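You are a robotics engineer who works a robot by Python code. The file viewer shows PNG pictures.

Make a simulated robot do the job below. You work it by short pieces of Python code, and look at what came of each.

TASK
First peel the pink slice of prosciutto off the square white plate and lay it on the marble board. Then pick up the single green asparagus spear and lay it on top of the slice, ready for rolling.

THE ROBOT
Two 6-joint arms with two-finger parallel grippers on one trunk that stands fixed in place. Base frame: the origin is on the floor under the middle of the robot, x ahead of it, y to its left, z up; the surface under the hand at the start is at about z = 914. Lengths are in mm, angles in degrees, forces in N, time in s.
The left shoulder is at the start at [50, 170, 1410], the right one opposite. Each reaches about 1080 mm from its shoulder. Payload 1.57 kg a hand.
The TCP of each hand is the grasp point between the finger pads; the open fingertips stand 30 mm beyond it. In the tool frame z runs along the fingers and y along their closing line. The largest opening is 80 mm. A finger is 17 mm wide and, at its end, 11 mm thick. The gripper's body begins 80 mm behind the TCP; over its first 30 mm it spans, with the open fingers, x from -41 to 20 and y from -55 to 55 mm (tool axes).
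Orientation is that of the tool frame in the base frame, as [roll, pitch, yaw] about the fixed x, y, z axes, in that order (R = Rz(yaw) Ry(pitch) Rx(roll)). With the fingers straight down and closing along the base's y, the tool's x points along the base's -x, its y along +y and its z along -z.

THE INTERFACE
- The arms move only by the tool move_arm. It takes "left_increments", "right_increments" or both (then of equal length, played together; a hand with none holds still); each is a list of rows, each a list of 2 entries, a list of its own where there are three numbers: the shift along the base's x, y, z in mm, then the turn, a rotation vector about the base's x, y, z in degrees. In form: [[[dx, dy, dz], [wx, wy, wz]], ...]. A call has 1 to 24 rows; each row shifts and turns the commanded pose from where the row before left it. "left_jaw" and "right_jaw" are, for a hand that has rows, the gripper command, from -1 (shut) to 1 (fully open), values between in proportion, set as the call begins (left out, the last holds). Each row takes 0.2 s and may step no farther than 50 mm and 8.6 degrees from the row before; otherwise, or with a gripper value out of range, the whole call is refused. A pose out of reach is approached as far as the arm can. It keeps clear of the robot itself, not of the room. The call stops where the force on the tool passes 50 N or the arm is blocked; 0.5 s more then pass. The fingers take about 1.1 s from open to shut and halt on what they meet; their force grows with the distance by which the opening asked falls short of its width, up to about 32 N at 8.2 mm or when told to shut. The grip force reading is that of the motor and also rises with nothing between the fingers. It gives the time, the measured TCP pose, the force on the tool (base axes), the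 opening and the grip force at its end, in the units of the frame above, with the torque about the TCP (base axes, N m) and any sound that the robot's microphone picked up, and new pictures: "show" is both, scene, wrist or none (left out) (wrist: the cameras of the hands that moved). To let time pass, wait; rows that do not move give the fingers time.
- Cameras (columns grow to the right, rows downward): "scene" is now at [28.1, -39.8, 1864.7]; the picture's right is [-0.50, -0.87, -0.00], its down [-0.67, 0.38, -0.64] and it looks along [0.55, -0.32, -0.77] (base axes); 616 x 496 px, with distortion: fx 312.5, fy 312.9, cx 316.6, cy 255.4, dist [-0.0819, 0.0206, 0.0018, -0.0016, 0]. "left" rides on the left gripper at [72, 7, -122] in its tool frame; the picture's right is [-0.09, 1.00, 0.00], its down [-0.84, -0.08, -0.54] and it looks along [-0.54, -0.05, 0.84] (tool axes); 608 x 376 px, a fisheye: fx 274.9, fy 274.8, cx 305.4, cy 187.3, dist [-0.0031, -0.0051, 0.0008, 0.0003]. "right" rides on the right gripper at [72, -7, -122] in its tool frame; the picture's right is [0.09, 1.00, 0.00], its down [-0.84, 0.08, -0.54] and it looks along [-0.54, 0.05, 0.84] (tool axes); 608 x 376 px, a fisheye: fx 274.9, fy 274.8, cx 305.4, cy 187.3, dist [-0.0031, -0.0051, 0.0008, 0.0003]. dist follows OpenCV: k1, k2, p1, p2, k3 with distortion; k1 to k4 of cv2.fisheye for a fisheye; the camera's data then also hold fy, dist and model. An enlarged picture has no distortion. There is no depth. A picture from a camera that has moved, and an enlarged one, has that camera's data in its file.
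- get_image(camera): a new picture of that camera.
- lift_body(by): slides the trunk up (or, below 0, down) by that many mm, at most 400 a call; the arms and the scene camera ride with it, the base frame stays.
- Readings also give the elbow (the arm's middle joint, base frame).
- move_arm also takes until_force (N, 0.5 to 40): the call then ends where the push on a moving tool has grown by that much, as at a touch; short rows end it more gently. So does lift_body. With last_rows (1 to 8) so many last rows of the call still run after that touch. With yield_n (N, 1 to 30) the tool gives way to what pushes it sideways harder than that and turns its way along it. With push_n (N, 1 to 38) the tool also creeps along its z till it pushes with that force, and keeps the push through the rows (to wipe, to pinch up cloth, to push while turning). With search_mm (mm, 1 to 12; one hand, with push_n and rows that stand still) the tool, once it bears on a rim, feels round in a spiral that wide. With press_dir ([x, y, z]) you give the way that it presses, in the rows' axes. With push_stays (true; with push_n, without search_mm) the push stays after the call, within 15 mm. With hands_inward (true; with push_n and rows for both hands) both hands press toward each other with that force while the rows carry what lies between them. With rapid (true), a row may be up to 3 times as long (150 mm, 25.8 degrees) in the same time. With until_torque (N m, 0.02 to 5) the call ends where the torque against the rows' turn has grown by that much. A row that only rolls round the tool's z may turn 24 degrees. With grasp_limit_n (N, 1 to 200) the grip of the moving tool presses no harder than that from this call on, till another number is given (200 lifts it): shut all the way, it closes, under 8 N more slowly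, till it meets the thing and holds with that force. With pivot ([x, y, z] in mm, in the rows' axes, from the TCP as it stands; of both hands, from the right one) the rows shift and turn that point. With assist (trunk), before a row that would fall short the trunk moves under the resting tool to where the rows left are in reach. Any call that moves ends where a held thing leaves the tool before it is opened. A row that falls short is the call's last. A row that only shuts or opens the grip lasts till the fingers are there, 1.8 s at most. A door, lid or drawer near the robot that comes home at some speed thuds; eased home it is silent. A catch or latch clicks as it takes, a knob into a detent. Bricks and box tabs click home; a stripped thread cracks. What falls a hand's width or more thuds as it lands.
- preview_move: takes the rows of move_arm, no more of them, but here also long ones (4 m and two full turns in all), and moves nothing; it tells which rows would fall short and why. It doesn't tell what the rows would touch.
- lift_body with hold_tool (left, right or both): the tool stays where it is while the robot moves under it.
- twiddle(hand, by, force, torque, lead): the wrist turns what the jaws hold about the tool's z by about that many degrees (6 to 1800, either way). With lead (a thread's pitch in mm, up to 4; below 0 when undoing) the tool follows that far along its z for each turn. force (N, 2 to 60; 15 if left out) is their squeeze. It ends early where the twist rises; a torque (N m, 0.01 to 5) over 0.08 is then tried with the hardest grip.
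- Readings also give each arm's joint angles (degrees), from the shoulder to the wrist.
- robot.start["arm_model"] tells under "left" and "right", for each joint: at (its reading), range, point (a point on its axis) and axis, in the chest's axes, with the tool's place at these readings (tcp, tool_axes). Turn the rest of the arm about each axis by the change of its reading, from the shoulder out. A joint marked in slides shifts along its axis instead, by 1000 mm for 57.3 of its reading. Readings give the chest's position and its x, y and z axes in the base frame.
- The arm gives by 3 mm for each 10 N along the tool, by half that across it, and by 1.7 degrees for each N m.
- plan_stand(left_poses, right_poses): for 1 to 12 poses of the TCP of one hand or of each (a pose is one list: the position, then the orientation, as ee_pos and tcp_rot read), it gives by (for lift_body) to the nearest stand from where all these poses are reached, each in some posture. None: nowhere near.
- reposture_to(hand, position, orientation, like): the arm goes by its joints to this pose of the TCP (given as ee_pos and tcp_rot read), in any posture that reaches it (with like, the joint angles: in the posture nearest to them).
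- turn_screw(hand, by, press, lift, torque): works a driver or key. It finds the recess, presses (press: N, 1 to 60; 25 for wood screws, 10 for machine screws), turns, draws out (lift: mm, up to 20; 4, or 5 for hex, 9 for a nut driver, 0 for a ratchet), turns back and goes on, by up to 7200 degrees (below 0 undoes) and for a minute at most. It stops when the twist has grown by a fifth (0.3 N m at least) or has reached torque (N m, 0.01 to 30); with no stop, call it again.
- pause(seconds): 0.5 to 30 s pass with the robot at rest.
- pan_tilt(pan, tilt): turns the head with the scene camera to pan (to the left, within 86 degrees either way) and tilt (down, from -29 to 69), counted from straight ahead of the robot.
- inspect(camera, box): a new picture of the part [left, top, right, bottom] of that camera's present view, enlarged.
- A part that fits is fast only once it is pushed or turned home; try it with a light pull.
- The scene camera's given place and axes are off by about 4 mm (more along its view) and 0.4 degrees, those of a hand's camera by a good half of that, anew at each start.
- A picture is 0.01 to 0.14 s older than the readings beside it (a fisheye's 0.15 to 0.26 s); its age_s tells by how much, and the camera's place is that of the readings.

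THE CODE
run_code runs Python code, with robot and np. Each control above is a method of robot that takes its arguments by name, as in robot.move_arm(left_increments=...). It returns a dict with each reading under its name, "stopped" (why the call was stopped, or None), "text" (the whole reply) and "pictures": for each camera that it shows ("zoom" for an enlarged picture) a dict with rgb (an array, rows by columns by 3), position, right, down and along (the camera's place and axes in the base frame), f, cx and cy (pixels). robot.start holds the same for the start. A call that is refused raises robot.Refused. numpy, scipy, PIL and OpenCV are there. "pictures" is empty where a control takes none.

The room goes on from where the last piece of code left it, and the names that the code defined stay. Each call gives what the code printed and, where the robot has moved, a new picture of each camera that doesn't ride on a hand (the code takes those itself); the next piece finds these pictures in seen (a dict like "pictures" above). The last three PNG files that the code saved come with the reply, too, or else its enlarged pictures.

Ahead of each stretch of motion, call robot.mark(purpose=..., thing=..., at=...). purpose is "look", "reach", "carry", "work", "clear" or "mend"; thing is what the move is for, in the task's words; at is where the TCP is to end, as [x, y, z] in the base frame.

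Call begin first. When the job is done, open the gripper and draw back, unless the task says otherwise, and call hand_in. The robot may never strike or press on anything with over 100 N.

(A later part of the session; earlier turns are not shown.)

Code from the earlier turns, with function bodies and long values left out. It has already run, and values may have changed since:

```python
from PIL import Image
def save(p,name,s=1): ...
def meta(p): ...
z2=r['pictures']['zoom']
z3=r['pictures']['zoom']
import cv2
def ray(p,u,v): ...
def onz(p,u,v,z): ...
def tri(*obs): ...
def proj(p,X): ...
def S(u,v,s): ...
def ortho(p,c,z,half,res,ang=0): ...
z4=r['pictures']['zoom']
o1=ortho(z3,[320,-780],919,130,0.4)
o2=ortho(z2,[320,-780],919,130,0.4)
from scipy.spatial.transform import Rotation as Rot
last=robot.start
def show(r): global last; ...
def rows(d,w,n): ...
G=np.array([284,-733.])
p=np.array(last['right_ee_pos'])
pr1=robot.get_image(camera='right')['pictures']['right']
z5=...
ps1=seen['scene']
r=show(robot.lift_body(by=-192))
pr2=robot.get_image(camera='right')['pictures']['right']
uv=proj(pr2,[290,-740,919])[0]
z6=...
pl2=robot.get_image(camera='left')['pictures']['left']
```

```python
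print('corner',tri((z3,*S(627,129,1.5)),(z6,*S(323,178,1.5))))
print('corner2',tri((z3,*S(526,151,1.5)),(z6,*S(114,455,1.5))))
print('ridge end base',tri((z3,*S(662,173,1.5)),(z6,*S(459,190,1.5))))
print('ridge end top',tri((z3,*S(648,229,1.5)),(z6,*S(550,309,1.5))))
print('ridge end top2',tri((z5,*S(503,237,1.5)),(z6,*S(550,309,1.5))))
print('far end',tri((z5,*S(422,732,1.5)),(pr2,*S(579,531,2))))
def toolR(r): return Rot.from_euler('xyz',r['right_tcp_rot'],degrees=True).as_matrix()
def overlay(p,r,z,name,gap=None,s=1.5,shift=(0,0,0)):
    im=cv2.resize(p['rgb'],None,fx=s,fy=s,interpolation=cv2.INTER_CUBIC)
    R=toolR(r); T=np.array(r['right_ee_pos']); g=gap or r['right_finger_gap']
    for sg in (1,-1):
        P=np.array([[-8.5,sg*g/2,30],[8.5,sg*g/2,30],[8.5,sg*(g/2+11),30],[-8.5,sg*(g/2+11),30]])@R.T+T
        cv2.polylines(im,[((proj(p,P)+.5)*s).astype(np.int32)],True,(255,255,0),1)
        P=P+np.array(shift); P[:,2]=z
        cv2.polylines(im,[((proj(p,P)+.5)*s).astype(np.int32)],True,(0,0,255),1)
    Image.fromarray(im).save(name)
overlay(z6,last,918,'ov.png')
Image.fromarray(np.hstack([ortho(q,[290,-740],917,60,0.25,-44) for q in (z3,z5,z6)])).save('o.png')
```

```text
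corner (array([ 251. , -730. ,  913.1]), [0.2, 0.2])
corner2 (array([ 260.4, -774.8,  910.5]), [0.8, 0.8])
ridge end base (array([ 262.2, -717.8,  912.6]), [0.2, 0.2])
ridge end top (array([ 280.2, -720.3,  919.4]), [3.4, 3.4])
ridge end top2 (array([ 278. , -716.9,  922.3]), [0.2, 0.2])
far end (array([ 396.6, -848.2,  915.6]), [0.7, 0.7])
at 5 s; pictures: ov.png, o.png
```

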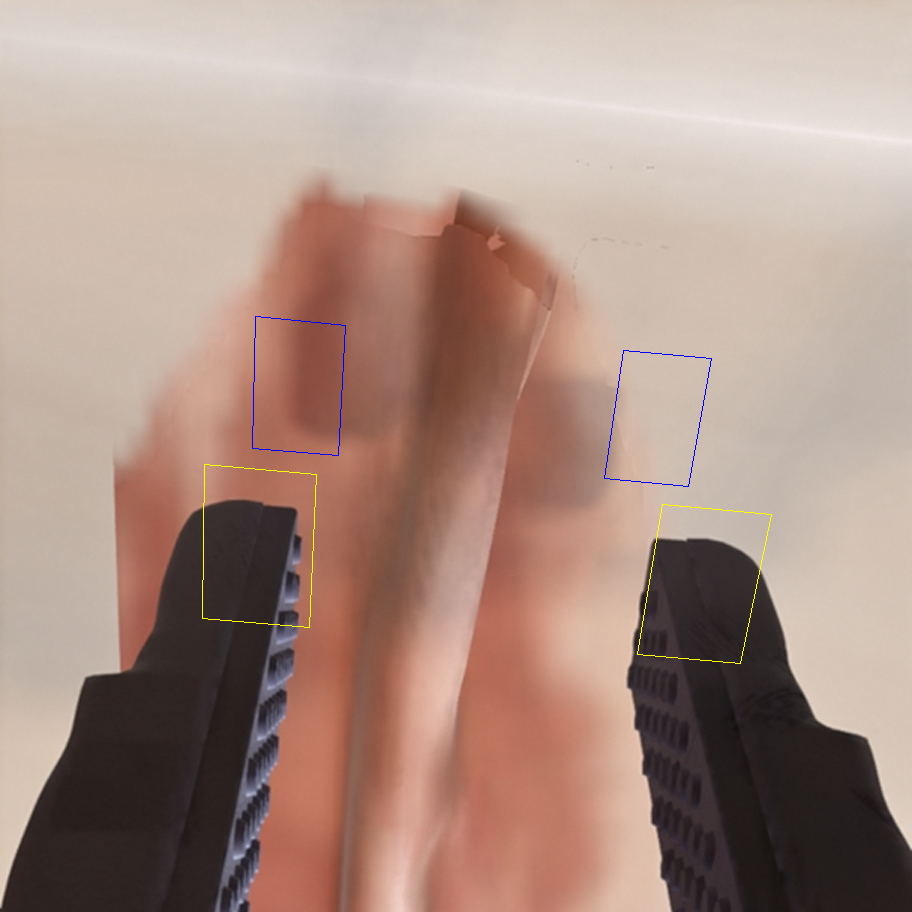

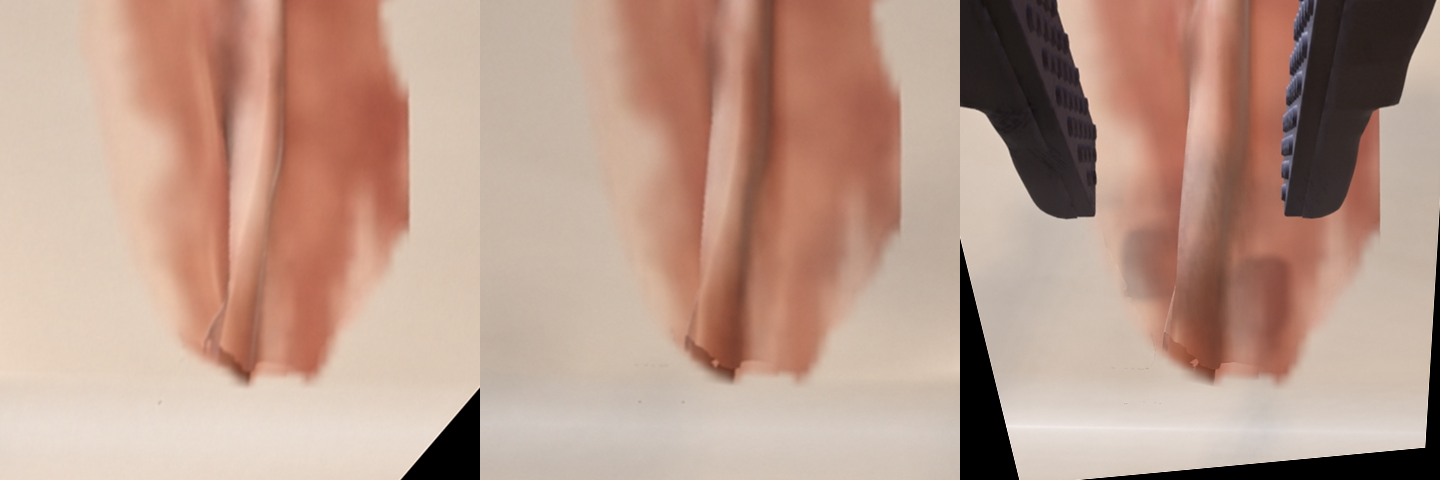

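```python
robot.mark(purpose='reach',thing='pink slice of prosciutto',at=[283,-732,943])
r=show(robot.lift_body(by=-53,until_force=2))
def wrist(name='r.png',box=(235,85,375,225),zn='z.png'):
    global pw,zw
    pw=robot.get_image(camera='right')['pictures']['right']; save(pw,name,2)
    zw=robot.inspect(camera='right',box=list(box))['pictures']['zoom']; save(zw,zn,1.5)
wrist(); z7=zw
print(r['text'])
```

```text
{'stopped': 'the force on the tool changed by as much as was asked; the commanded pose is now the measured one', 'time_s': 8.6, 'right_ee_pos': [282.7, -733.1, 950.3], 'right_tcp_rot': [179.9, 0.0, 136.0], 'right_wrist_force': [0.9, -0.2, 5.3], 'right_finger_gap': 34.3, 'right_finger_force': 0.2, 'right_joint angles': [67.6, 0.0, 6.0, 6.0, 0.0, -89.9, -23.6], 'left_ee_pos': [793.1, 169.9, 949.2], 'left_wrist_force': [0.7, 0.1, -0.1], 'chest position': [0.2, -0.6, 1170.3]}
time_s: 8.6
left_ee_pos: [793.1, 169.9, 949.2]
left_tcp_rot: [179.9, -0.1, 180.0]
left_wrist_force: [0.7, 0.1, -0.1]
left_ft_torque: [0.0, 0.01, -0.02]
left_finger_gap: 80.0
left_finger_force: 0.1
left_joint angles: [0.0, 0.0, 9.0, 10.6, 0.0, -90.0, 0.0]
left_elbow: [694.0, 171.9, 1170.4]
right_ee_pos: [282.7, -733.1, 950.3]
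right_tcp_rot: [179.9, 0.0, 136.0]
right_wrist_force: [0.9, -0.2, 5.3]
right_ft_torque: [-0.04, 0.05, 0.01]
right_finger_gap: 34.3
right_finger_force: 0.2
right_joint angles: [67.6, 0.0, 6.0, 6.0, 0.0, -89.9, -23.6]
right_elbow: [245.5, -639.1, 1169.6]
trunk travel left (down, up): [-676.0, 294.0]
chest position: [0.2, -0.6, 1170.3]
chest axes: [[1.0, 0.0, -0.0002], [0.0, 1.0, 0.0004], [0.0002, -0.0004, 1.0]]
head pan, tilt: [-29.9, 50.2]
stopped: the force on the tool changed by as much as was asked; the commanded pose is now the measured one
at 9 s; pictures: scene, r.png, z.png
```

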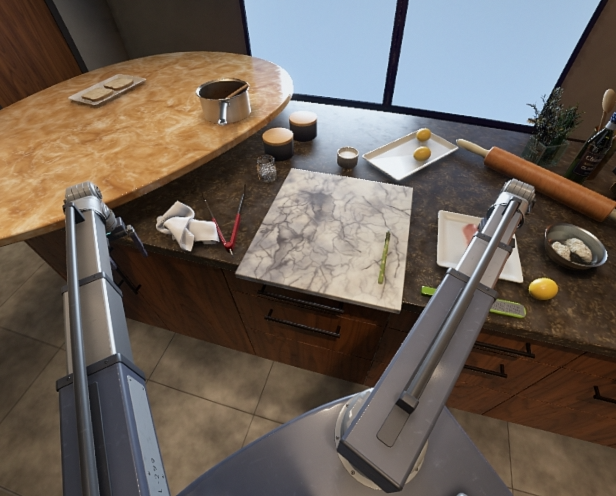

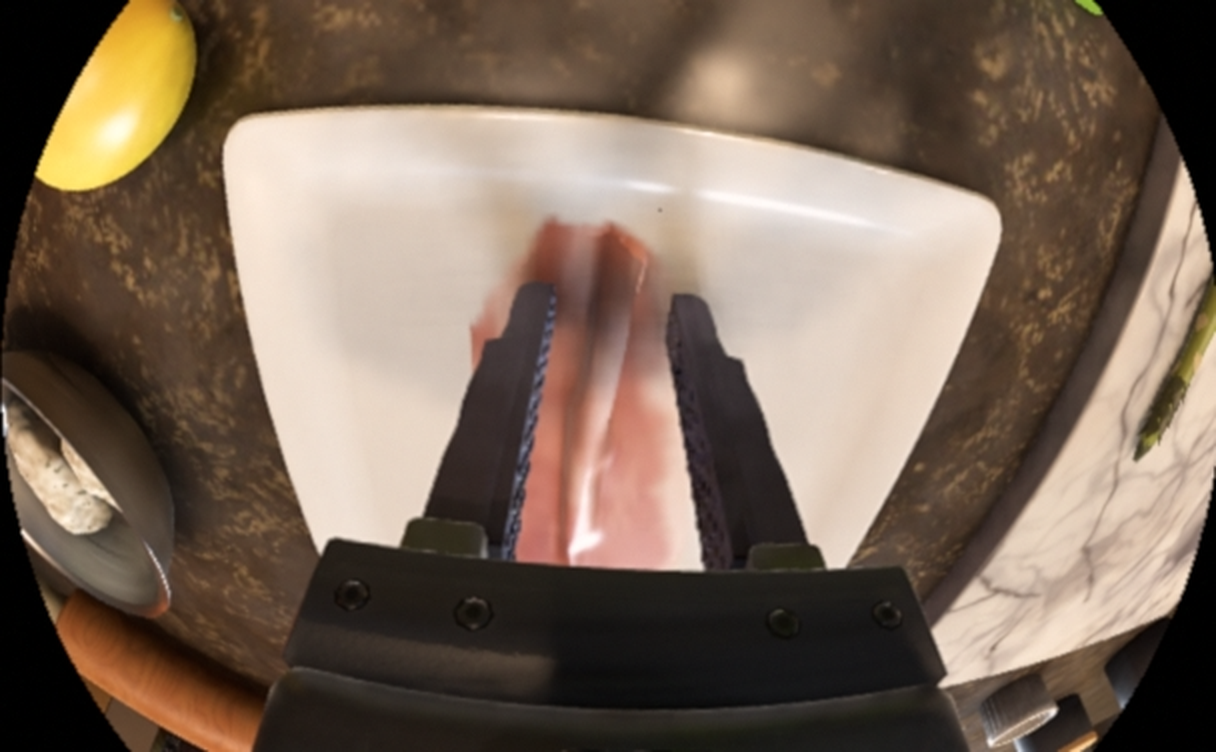

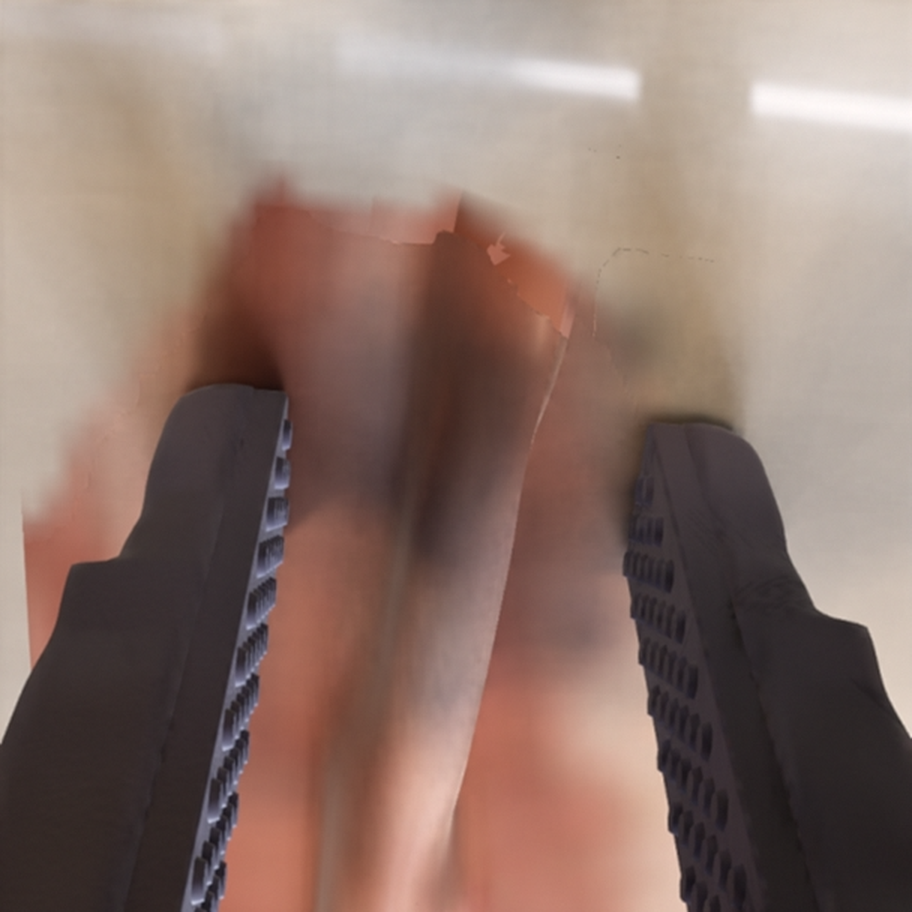

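```python
robot.mark(purpose='reach',thing='pink slice of prosciutto',at=[283,-733,950.5])
r=show(robot.lift_body(by=1.5))
Z=[[0,0,0],[0,0,0]]
r=show(robot.move_arm(right_increments=[Z],right_jaw=-1,grasp_limit_n=12))
wrist()
```

```text
{'stopped': None, 'time_s': 9.4, 'right_ee_pos': [282.7, -732.9, 950.8], 'right_tcp_rot': [179.8, 0.0, 136.0], 'right_wrist_force': [0.1, -0.2, -0.4], 'right_finger_gap': 34.6, 'right_finger_force': 0.1, 'right_joint angles': [67.6, 0.0, 6.0, 6.0, 0.1, -90.0, -23.6], 'left_ee_pos': [793.3, 170.2, 950.9], 'left_wrist_force': [0.4, 0.4, -0.4], 'chest position': [0.9, -0.9, 1170.4]}
{'stopped': None, 'time_s': 12.5, 'right_ee_pos': [282.5, -733.0, 950.8], 'right_tcp_rot': [179.8, 0.1, 136.1], 'right_wrist_force': [0.2, 0.1, -0.4], 'right_finger_gap': 1.9, 'right_finger_force': 13.3, 'right_joint angles': [67.7, 0.0, 6.0, 6.0, 0.3, -89.9, -23.7], 'left_ee_pos': [793.3, 170.2, 950.9], 'left_wrist_force': [-1.0, 0.4, -0.2], 'chest position': [0.9, -0.9, 1170.4]}
at 13 s; pictures: scene, r.png, z.png
```

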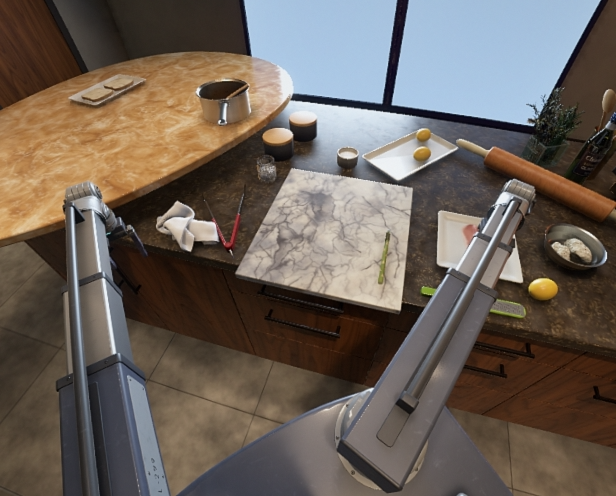

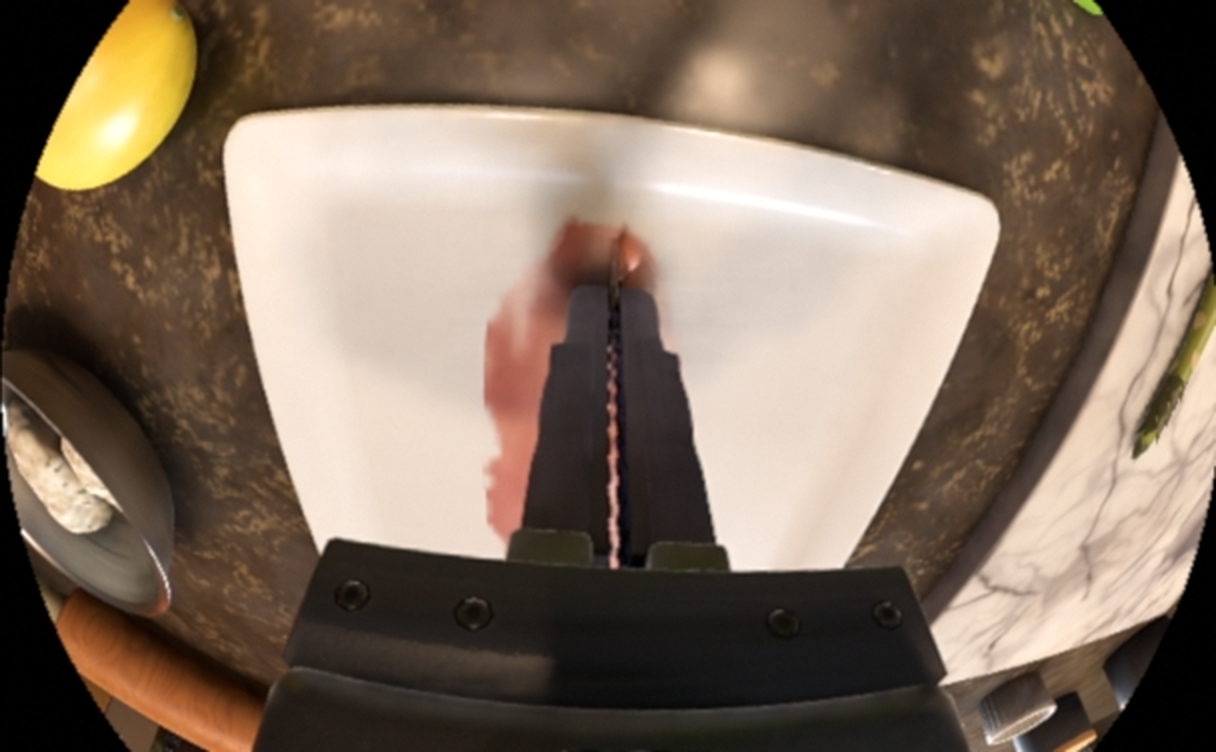

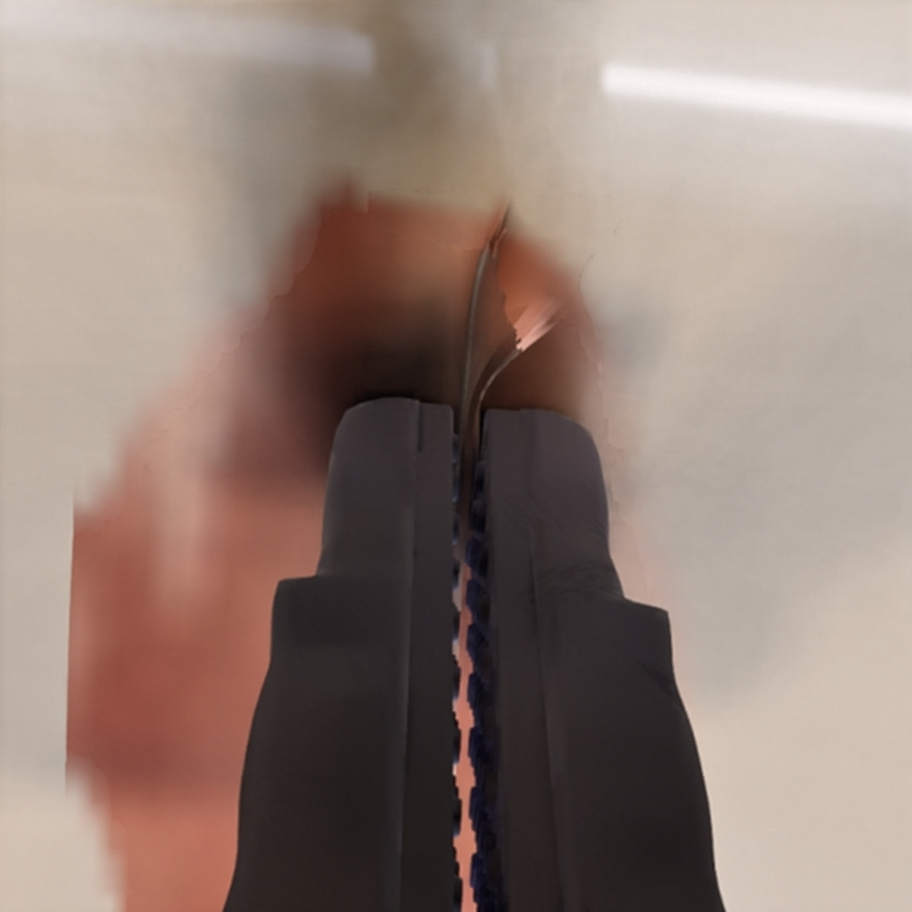

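```python
U=np.array([np.cos(np.radians(-44)),np.sin(np.radians(-44)),0])
robot.mark(purpose='work',thing='pink slice of prosciutto',at=[283,-733,996])
r=show(robot.lift_body(by=45))
wrist()
def scz(X,h=55,name='zs.png'):
    global zs,sc
    sc=robot.get_image(camera='scene')['pictures']['scene']
    u,v=proj(sc,X)[0]
    zs=robot.inspect(camera='scene',box=[int(u-h*1.24),int(v-h),int(u+h*1.24),int(v+h)])['pictures']['zoom']; save(zs,name,1.5)
def lz(X,h=35,name='zl.png'):
    global zl,lc
    lc=robot.get_image(camera='left')['pictures']['left']
    u,v=proj(lc,X)[0]; print('left uv',u,v)
    zl=robot.inspect(camera='left',box=[max(0,int(u-h)),max(0,int(v-h)),int(u+h),int(v+h)])['pictures']['zoom']; save(zl,name,1.5)
scz([320,-770,940])
```

```text
{'stopped': None, 'time_s': 13.5, 'right_ee_pos': [282.1, -732.7, 996.7], 'right_tcp_rot': [179.8, 0.2, 136.1], 'right_wrist_force': [-0.4, -0.2, 0.2], 'right_finger_gap': 1.9, 'right_finger_force': 13.6, 'right_joint angles': [67.6, 0.0, 6.0, 6.0, 0.2, -89.9, -23.7], 'left_ee_pos': [792.7, 170.3, 996.5], 'left_wrist_force': [0.9, 0.1, 0.9], 'chest position': [0.2, -1.4, 1217.1]}
at 14 s; pictures: scene, r.png, z.png, zs.png
```

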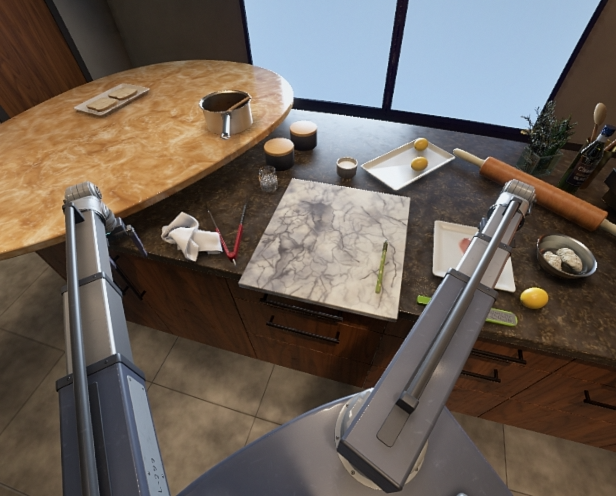

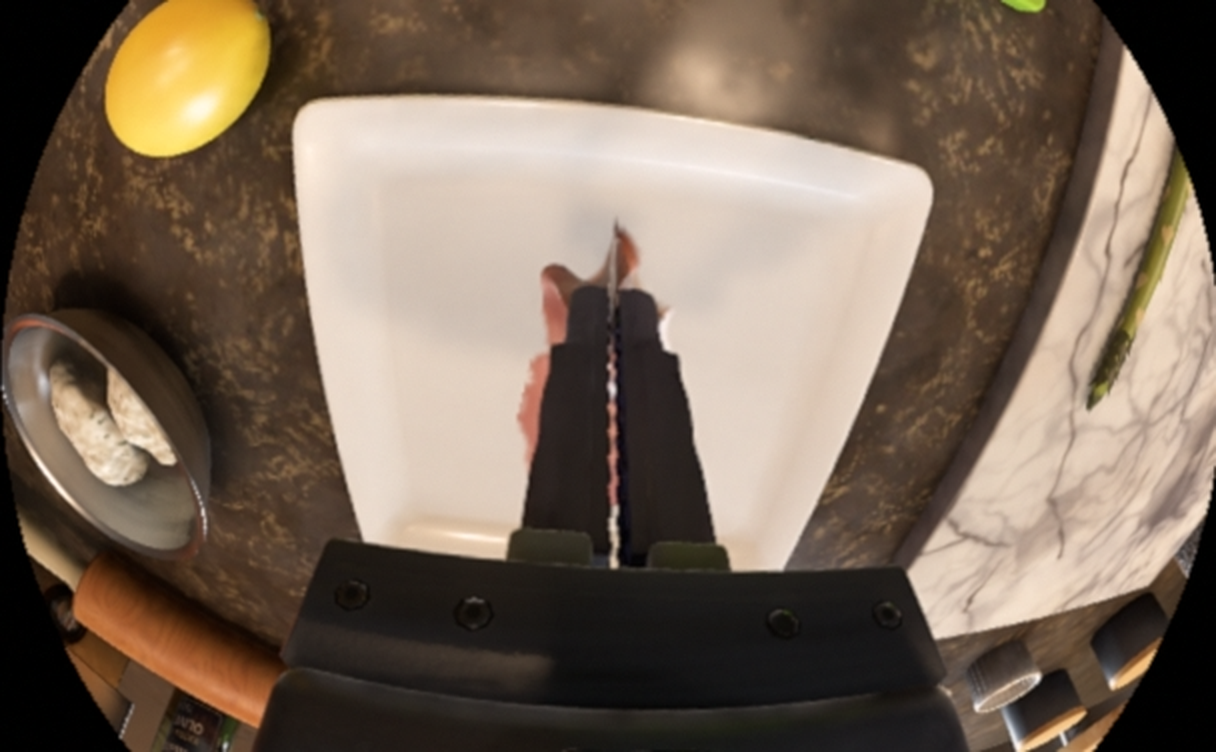

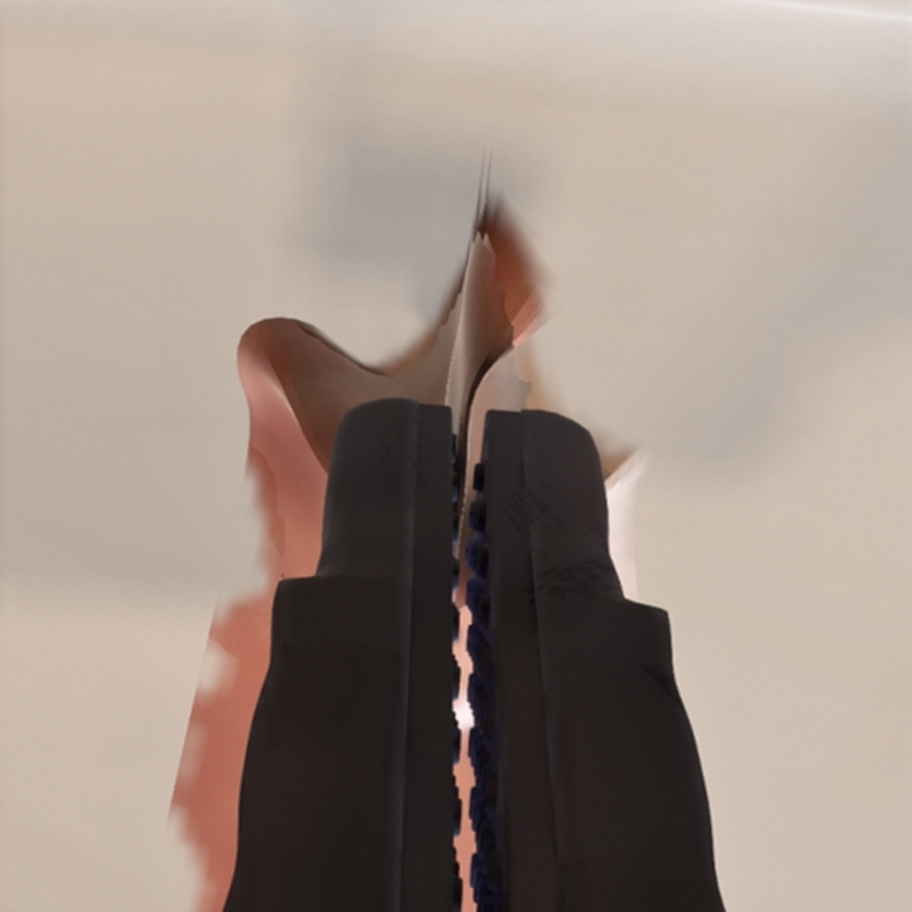

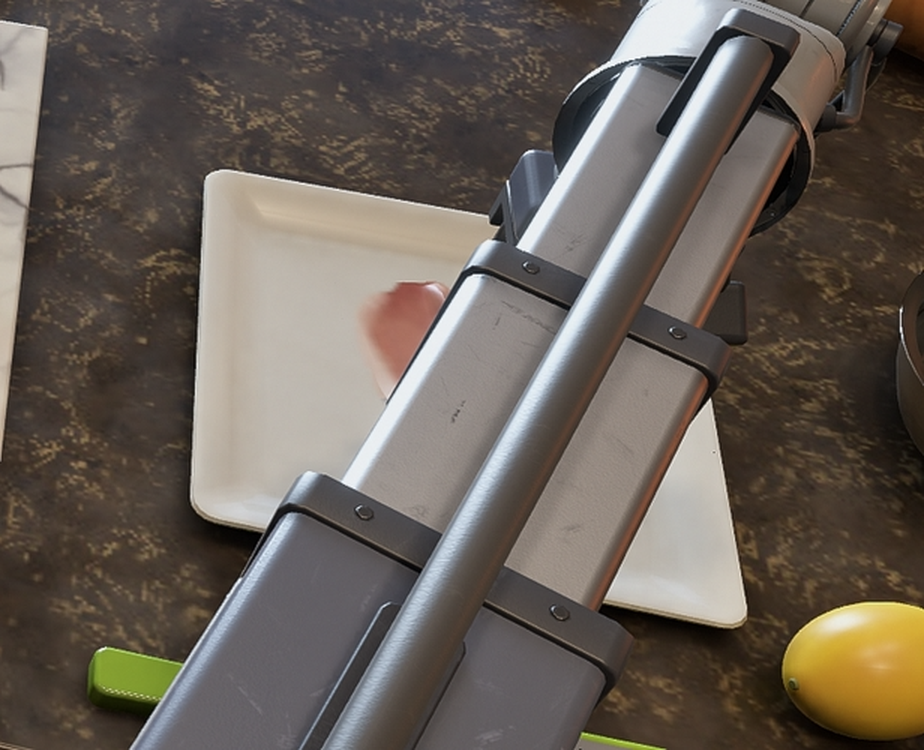

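```python
robot.mark(purpose='work',thing='pink slice of prosciutto',at=[283,-733,1180])
r=show(robot.lift_body(by=183))
wrist()
lz([290,-740,1070],h=32)
```

```text
{'stopped': None, 'time_s': 17.1, 'right_ee_pos': [281.9, -732.2, 1177.8], 'right_tcp_rot': [179.8, 0.1, 136.1], 'right_wrist_force': [-0.3, -0.2, 0.9], 'right_finger_gap': 1.9, 'right_finger_force': 13.3, 'right_joint angles': [67.7, 0.0, 6.0, 6.0, 0.2, -89.9, -23.7], 'left_ee_pos': [792.9, 169.0, 1179.5], 'left_wrist_force': [-0.4, 0.0, -0.3], 'chest position': [0.3, -1.0, 1399.5]}
left uv -83.43945262006537 18.85867649230309
Traceback (most recent call last):
  File "code11", line 5, in <module>
    lz([290,-740,1070],h=32)
    ~~^^^^^^^^^^^^^^^^^^^^^^
  File "code10", line 15, in lz
    zl=robot.inspect(camera='left',box=[max(0,int(u-h)),max(0,int(v-h)),int(u+h),int(v+h)])['pictures']['zoom']; save(zl,name,1.5)
       ~~~~~~~~~~~~~^^^^^^^^^^^^^^^^^^^^^^^^^^^^^^^^^^^^^^^^^^^^^^^^^^^^^^^^^^^^^^^^^^^^^^^
Refused: -51 is not a number from 0 to 608
at 18 s; pictures: scene, r.png, z.png
```

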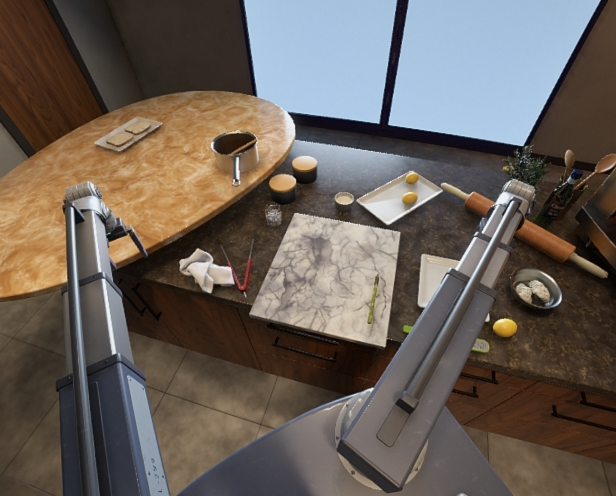

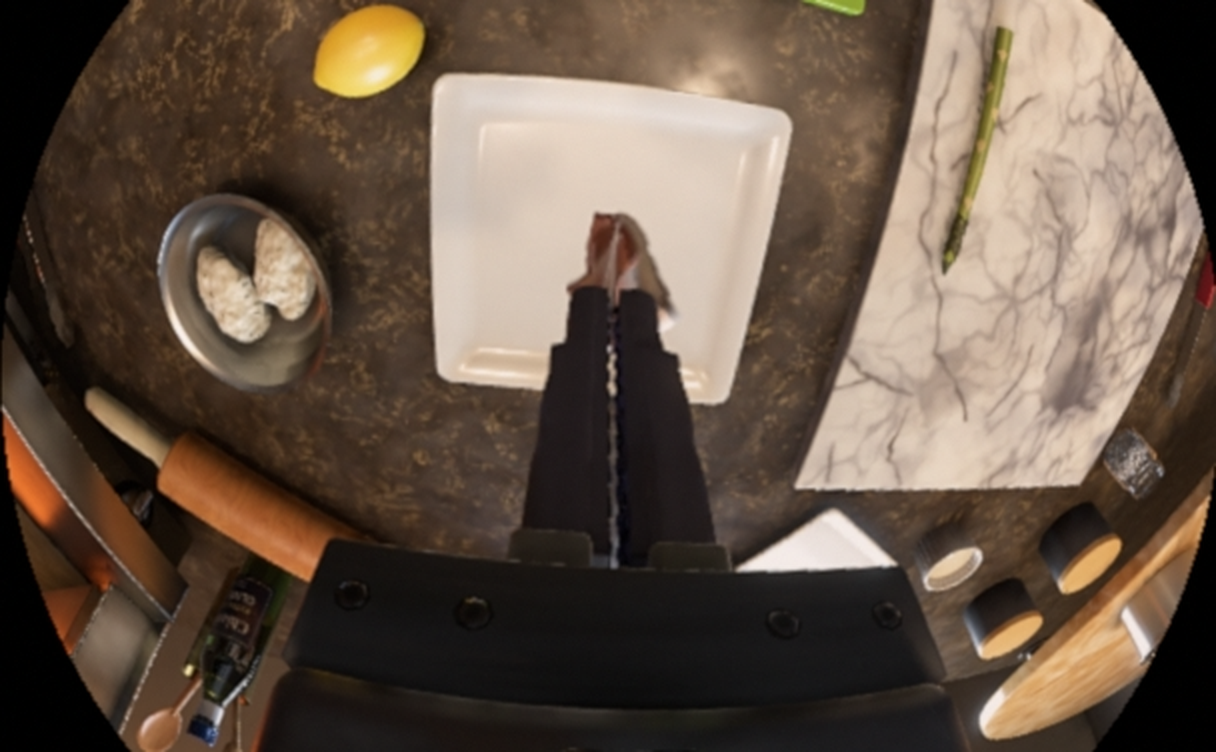

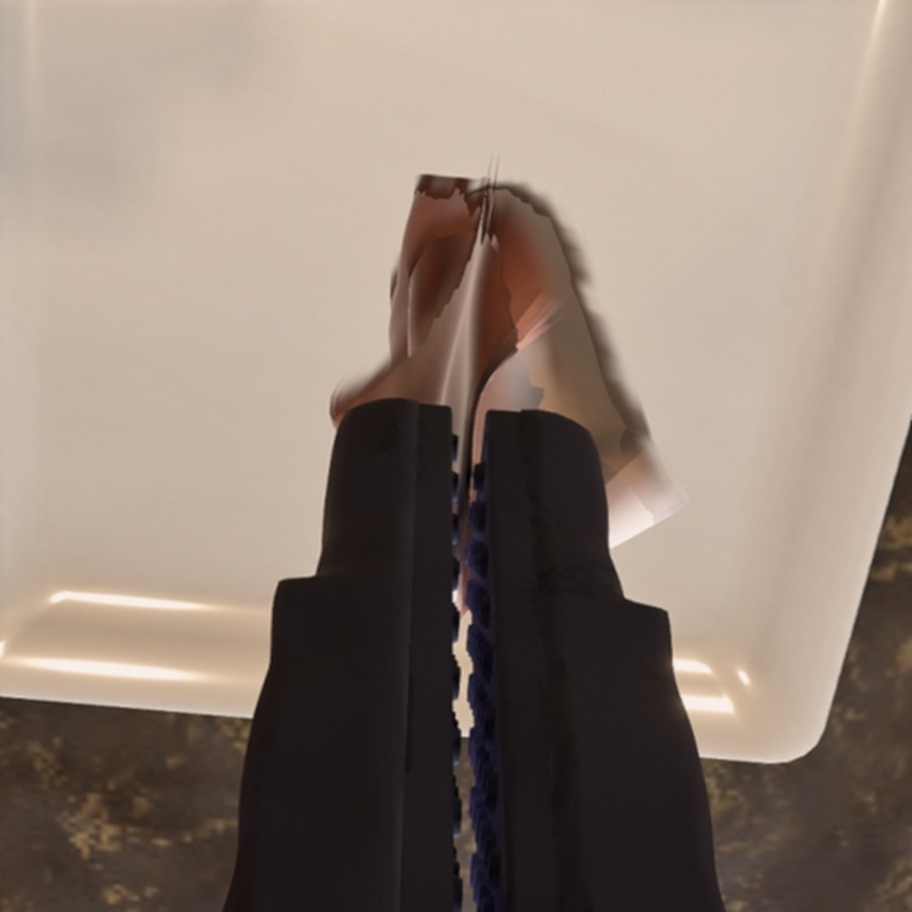

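```python
zh0=zw
for uv in [(418,177),(500,182),(545,205)]:
    print([onz(zw,*S(*uv,1.5),z).round().tolist() for z in (1020,990)])
for uv in [(295,214),(400,233),(386,347),(250,315)]: print(onz(ps1,*uv,936).round())
T=np.array([720,-497.])
robot.mark(purpose='carry',thing='pink slice of prosciutto',at=[T[0],T[1],1178])
p=np.array(last['right_ee_pos'])
r=show(robot.move_arm(right_increments=rows([T[0]-p[0],T[1]-p[1],0],[0,0,0],19)))
wrist()
scz([720,-497,1050],h=45)
```

```text
[[287.0, -744.0, 1020.0], [293.0, -750.0, 990.0]]
[[296.0, -734.0, 1020.0], [303.0, -739.0, 990.0]]
[[304.0, -730.0, 1020.0], [312.0, -735.0, 990.0]]
[ 947. -460.  936.]
[ 630. -785.  936.]
[ 266. -428.  936.]
[ 584. -102.  936.]
{'stopped': None, 'time_s': 21.3, 'right_ee_pos': [569.7, -578.1, 1178.2], 'right_tcp_rot': [179.8, 0.2, 136.1], 'right_wrist_force': [-0.2, -0.6, -0.5], 'right_finger_gap': 1.9, 'right_finger_force': 13.3, 'right_joint angles': [38.1, 0.0, 7.4, 7.4, 0.2, -89.8, 5.8], 'left_ee_pos': [793.3, 169.4, 1179.7], 'left_wrist_force': [0.0, 0.4, 0.4], 'chest position': [0.7, -0.6, 1400.0]}
right hand out of reach, approached as far as the arm can: row 12 (row 12: the arm can't take that pose from this posture; short by 19.0 mm and 0.0 degrees)
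at 22 s; pictures: scene, r.png, z.png, zs.png
```

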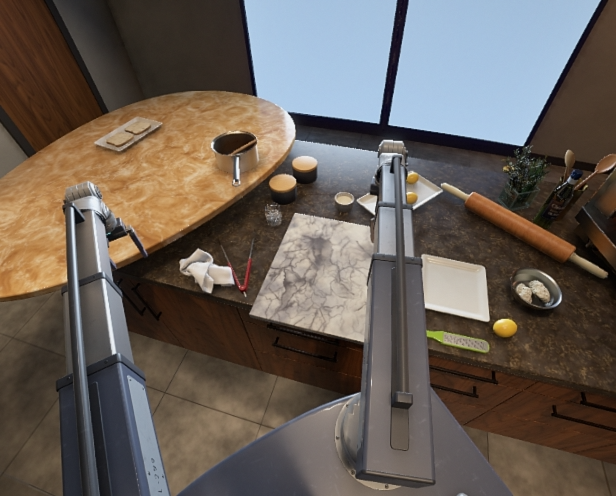

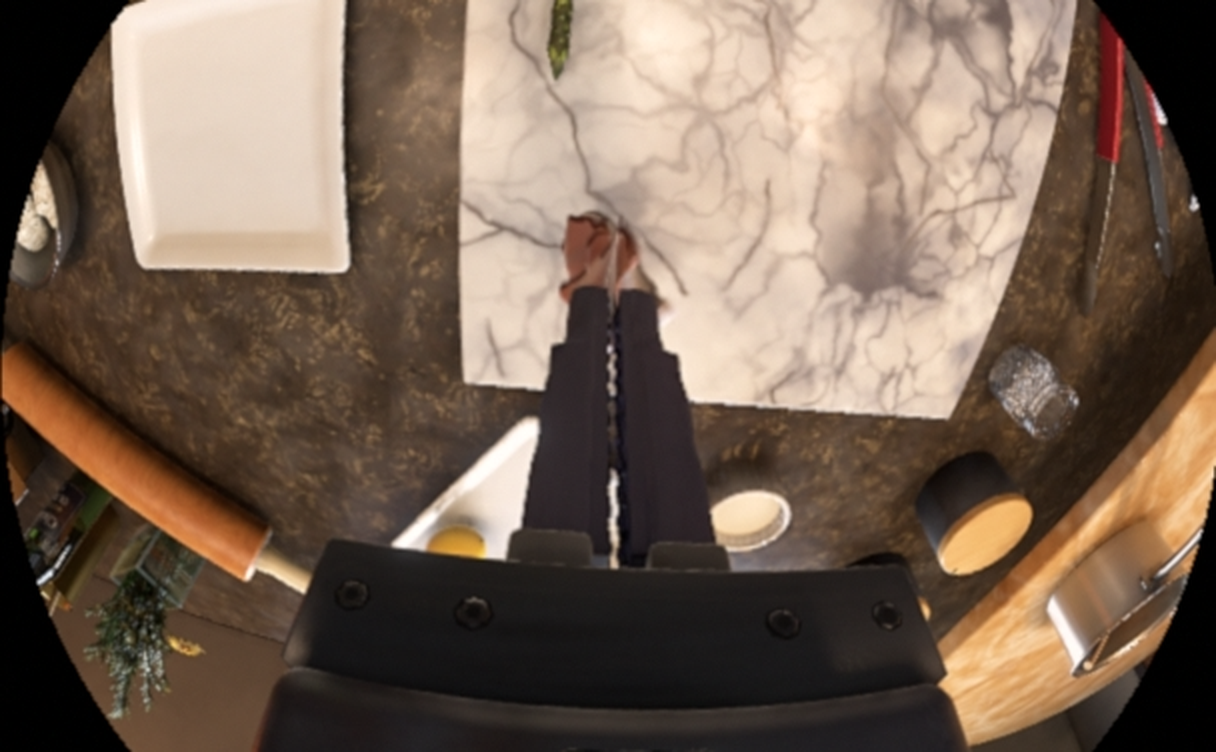

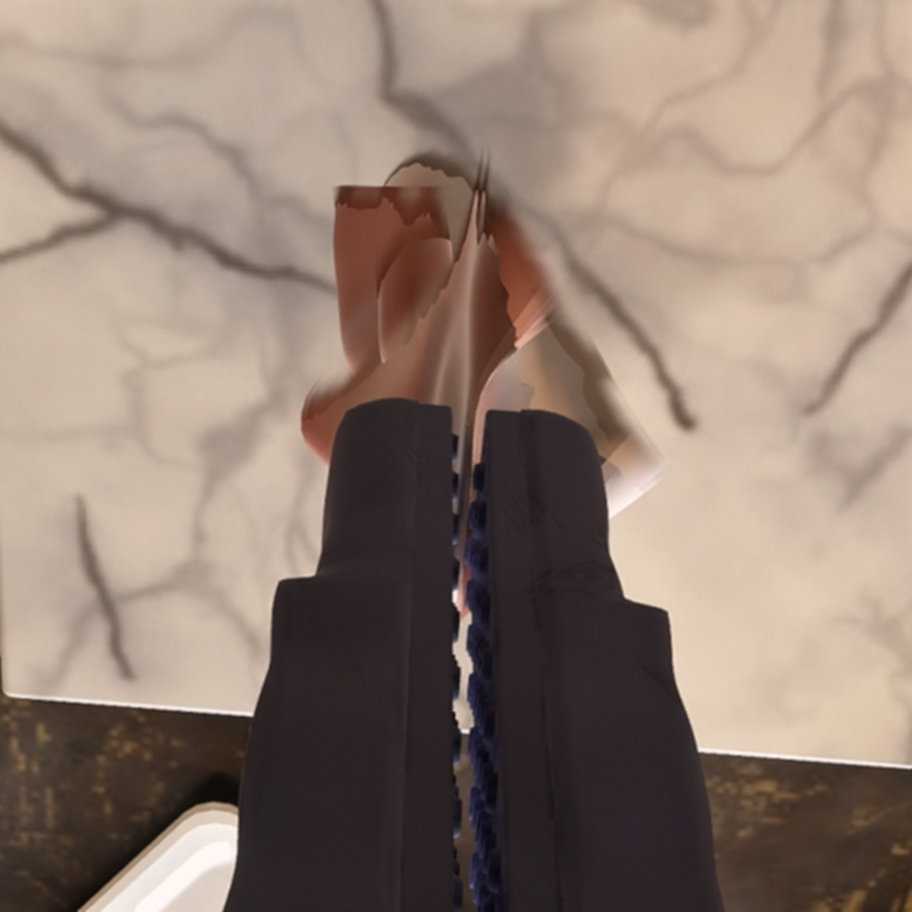

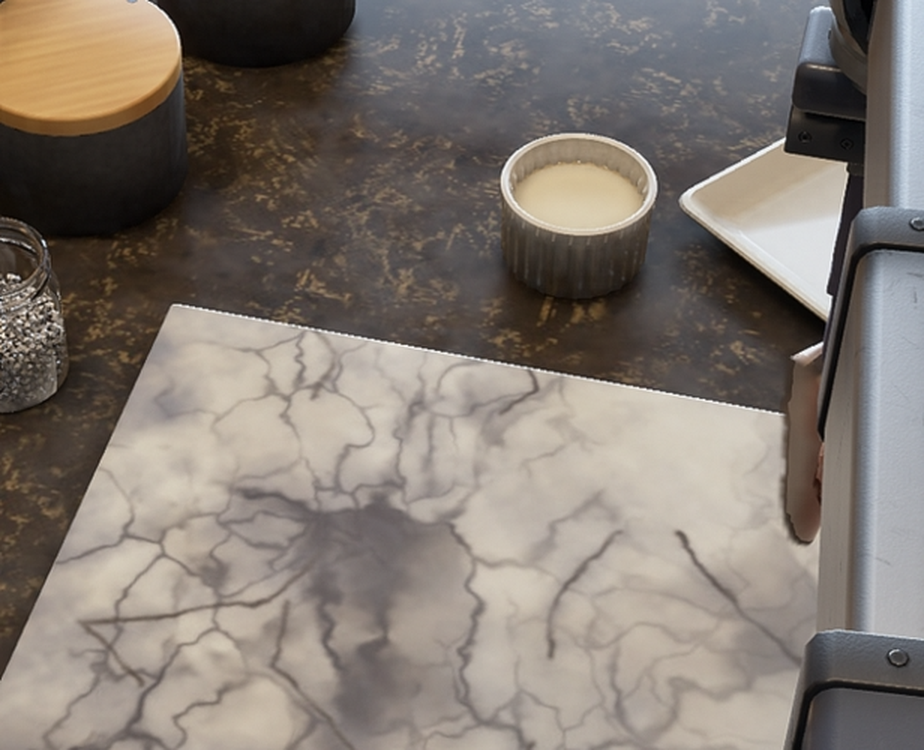

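```python
print(r['text'])
p=np.array(last['right_ee_pos'])
for T in ([720,-497],[680,-520],[620,-550],[563,-375],[640,-430],[427,-493]):
    print(T, robot.preview_move(right_increments=rows([T[0]-p[0],T[1]-p[1],0],[0,0,0],12))['text'])
print(robot.plan_stand(right_poses=[[720,-497,1178,180,0,136]]))
```

```text
time_s: 21.3
left_ee_pos: [793.3, 169.4, 1179.7]
left_tcp_rot: [179.9, -0.2, 180.0]
left_wrist_force: [0.0, 0.4, 0.4]
left_ft_torque: [0.0, -0.01, -0.02]
left_finger_gap: 80.0
left_finger_force: 0.1
left_joint angles: [0.0, 0.0, 9.0, 10.6, 0.0, -90.0, 0.0]
left_elbow: [691.9, 168.7, 1399.7]
right_ee_pos: [569.7, -578.1, 1178.2]
right_tcp_rot: [179.8, 0.2, 136.1]
right_wrist_force: [-0.2, -0.6, -0.5]
right_ft_torque: [0.05, 0.01, 0.0]
right_finger_gap: 1.9
right_finger_force: 13.3
right_joint angles: [38.1, 0.0, 7.4, 7.4, 0.2, -89.8, 5.8]
right_elbow: [488.2, -513.3, 1399.5]
right hand out of reach, approached as far as the arm can: row 12 (row 12: the arm can't take that pose from this posture; short by 19.0 mm and 0.0 degrees)
right joints allow a turn about the tool's z of: [160.0, -170.0]
trunk travel left (down, up): [-905.0, 65.0]
chest position: [0.7, -0.6, 1400.0]
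chest axes: [[1.0, 0.0001, -0.0006], [-0.0001, 1.0, 0.0006], [0.0006, -0.0006, 1.0]]
head pan, tilt: [-29.9, 50.2]
[720, -497] right hand would fall short: row 12 (row 12: the arm can't take that pose from this posture; short by 4.0 mm and 0.0 degrees; no clear posture reaches the last pose from here; with assist the robot looks for a place from which the rows are in reach)
[680, -520] right hand would fall short: row 12 (row 12: the arm can't take that pose from this posture; short by 4.0 mm and 0.0 degrees; no clear posture reaches the last pose from here; with assist the robot looks for a place from which the rows are in reach)
[620, -550] every row is in reach
[563, -375] right hand would fall short: row 12 (row 12: the arm can't take that pose from this posture; short by 5.0 mm and 0.0 degrees; no clear posture reaches the last pose from here; with assist the robot looks for a place from which the rows are in reach)
[640, -430] right hand would fall short: row 12 (row 12: the arm can't take that pose from this posture; short by 4.0 mm and 0.0 degrees; no clear posture reaches the last pose from here; with assist the robot looks for a place from which the rows are in reach)
[427, -493] right hand would fall short: row 12 (row 12: the arm can't take that pose from this posture; short by 4.0 mm and 0.0 degrees; no clear posture reaches the last pose from here; with assist the robot looks for a place from which the rows are in reach)
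{'stopped': None, 'text': 'by: None', 'by': None, 'pictures': {}}
at 25 s; pictures: scene
```

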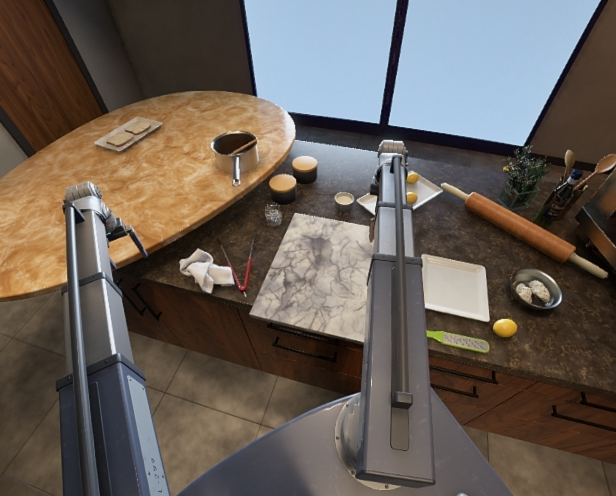

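```python
T=[720,-497]
for dz in (-6,-4,-3,-2,-1,0,1,2,3,4,6):
    print(dz, robot.preview_move(right_increments=rows([T[0]-p[0],T[1]-p[1],dz],[0,0,0],10))['text'][:150])
for z in (1170,1174,1176,1180,1182,1185,1100,1000): print(z,robot.plan_stand(right_poses=[[720,-497,z,180,0,136]])['by'])
```

```text
-6 right hand would fall short: row 7 (row 7: the arm can't take that pose from this posture; short by 25.0 mm and 0.0 degrees; no clear posture reaches 
-4 every row is in reach
-3 every row is in reach
-2 every row is in reach
-1 every row is in reach
0 every row is in reach
1 right hand would fall short: row 8 (row 8: the arm can't take that pose from this posture; short by 21.0 mm and 0.0 degrees; no clear posture reaches 
2 right hand would fall short: row 4 (row 4: the arm can't take that pose from this posture; short by 12.0 mm and 0.0 degrees; no clear posture reaches 
3 right hand would fall short: row 4 (row 4: the arm can't take that pose from this posture; short by 23.0 mm and 0.0 degrees; no clear posture reaches 
4 right hand would fall short: row 4, 10 (row 4: the arm can't take that pose from this posture; short by 23.0 mm and 0.0 degrees; no clear posture reac
6 right hand would fall short: row 3, 7 (row 3: the arm can't take that pose from this posture; short by 20.0 mm and 0.0 degrees; no clear posture reach
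1170 None
1174 None
1176 None
1180 0.0
1182 None
1185 None
1100 None
1000 None
at 25 s; pictures: scene
```

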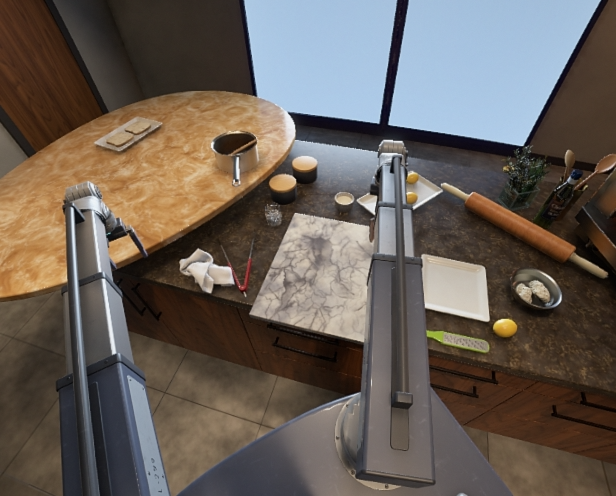

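```python
print('bottom',tri((zs,*S(805,543,1.5)),(zw,*S(425,155,1.5))))
print('fat corner',tri((zs,*S(792,357,1.5)),(zw,*S(668,467,1.5))))
def best_dz(d,w,n):
    ok=[dz for dz in np.arange(-5,5.1,1.) if 'every row' in robot.preview_move(right_increments=rows([d[0],d[1],dz],w,n))['text']]
    print('ok dz',ok); return float(np.median(ok))
T=np.array([728,-490.])
robot.mark(purpose='carry',thing='pink slice of prosciutto',at=[T[0],T[1],1178])
p=np.array(last['right_ee_pos'])
rw=rows([T[0]-p[0],T[1]-p[1],0],[0,0,0],11); rw[0][0][2]=-1; rw[1][0][2]=-1
pv=robot.preview_move(right_increments=rw)['text']; print(pv)
if 'every row' in pv:
    r=show(robot.move_arm(right_increments=rw))
    import time; time.sleep(2)
    wrist()
    scz([728,-490,1070],h=35)
```

```text
bottom (array([ 568.9, -579.7, 1040.3]), [2.7, 2.7])
fat corner (array([ 583.3, -561.9, 1147.8]), [0.4, 0.4])
every row is in reach
{'stopped': None, 'time_s': 26.9, 'right_ee_pos': [661.3, -527.7, 1178.9], 'right_tcp_rot': [179.8, 0.2, 136.1], 'right_wrist_force': [-0.7, -0.2, 0.0], 'right_finger_gap': 1.9, 'right_finger_force': 13.4, 'right_joint angles': [30.3, 0.0, 8.8, 8.8, 0.2, -89.8, 13.6], 'left_ee_pos': [793.3, 169.2, 1179.7], 'left_wrist_force': [0.5, -0.1, 0.1], 'chest position': [0.7, -0.6, 1400.0]}
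right hand out of reach, approached as far as the arm can: row 7 (row 7: the arm can't take that pose from this posture; short by 25.0 mm and 0.0 degrees)
at 30 s; pictures: scene, r.png, z.png, zs.png
```

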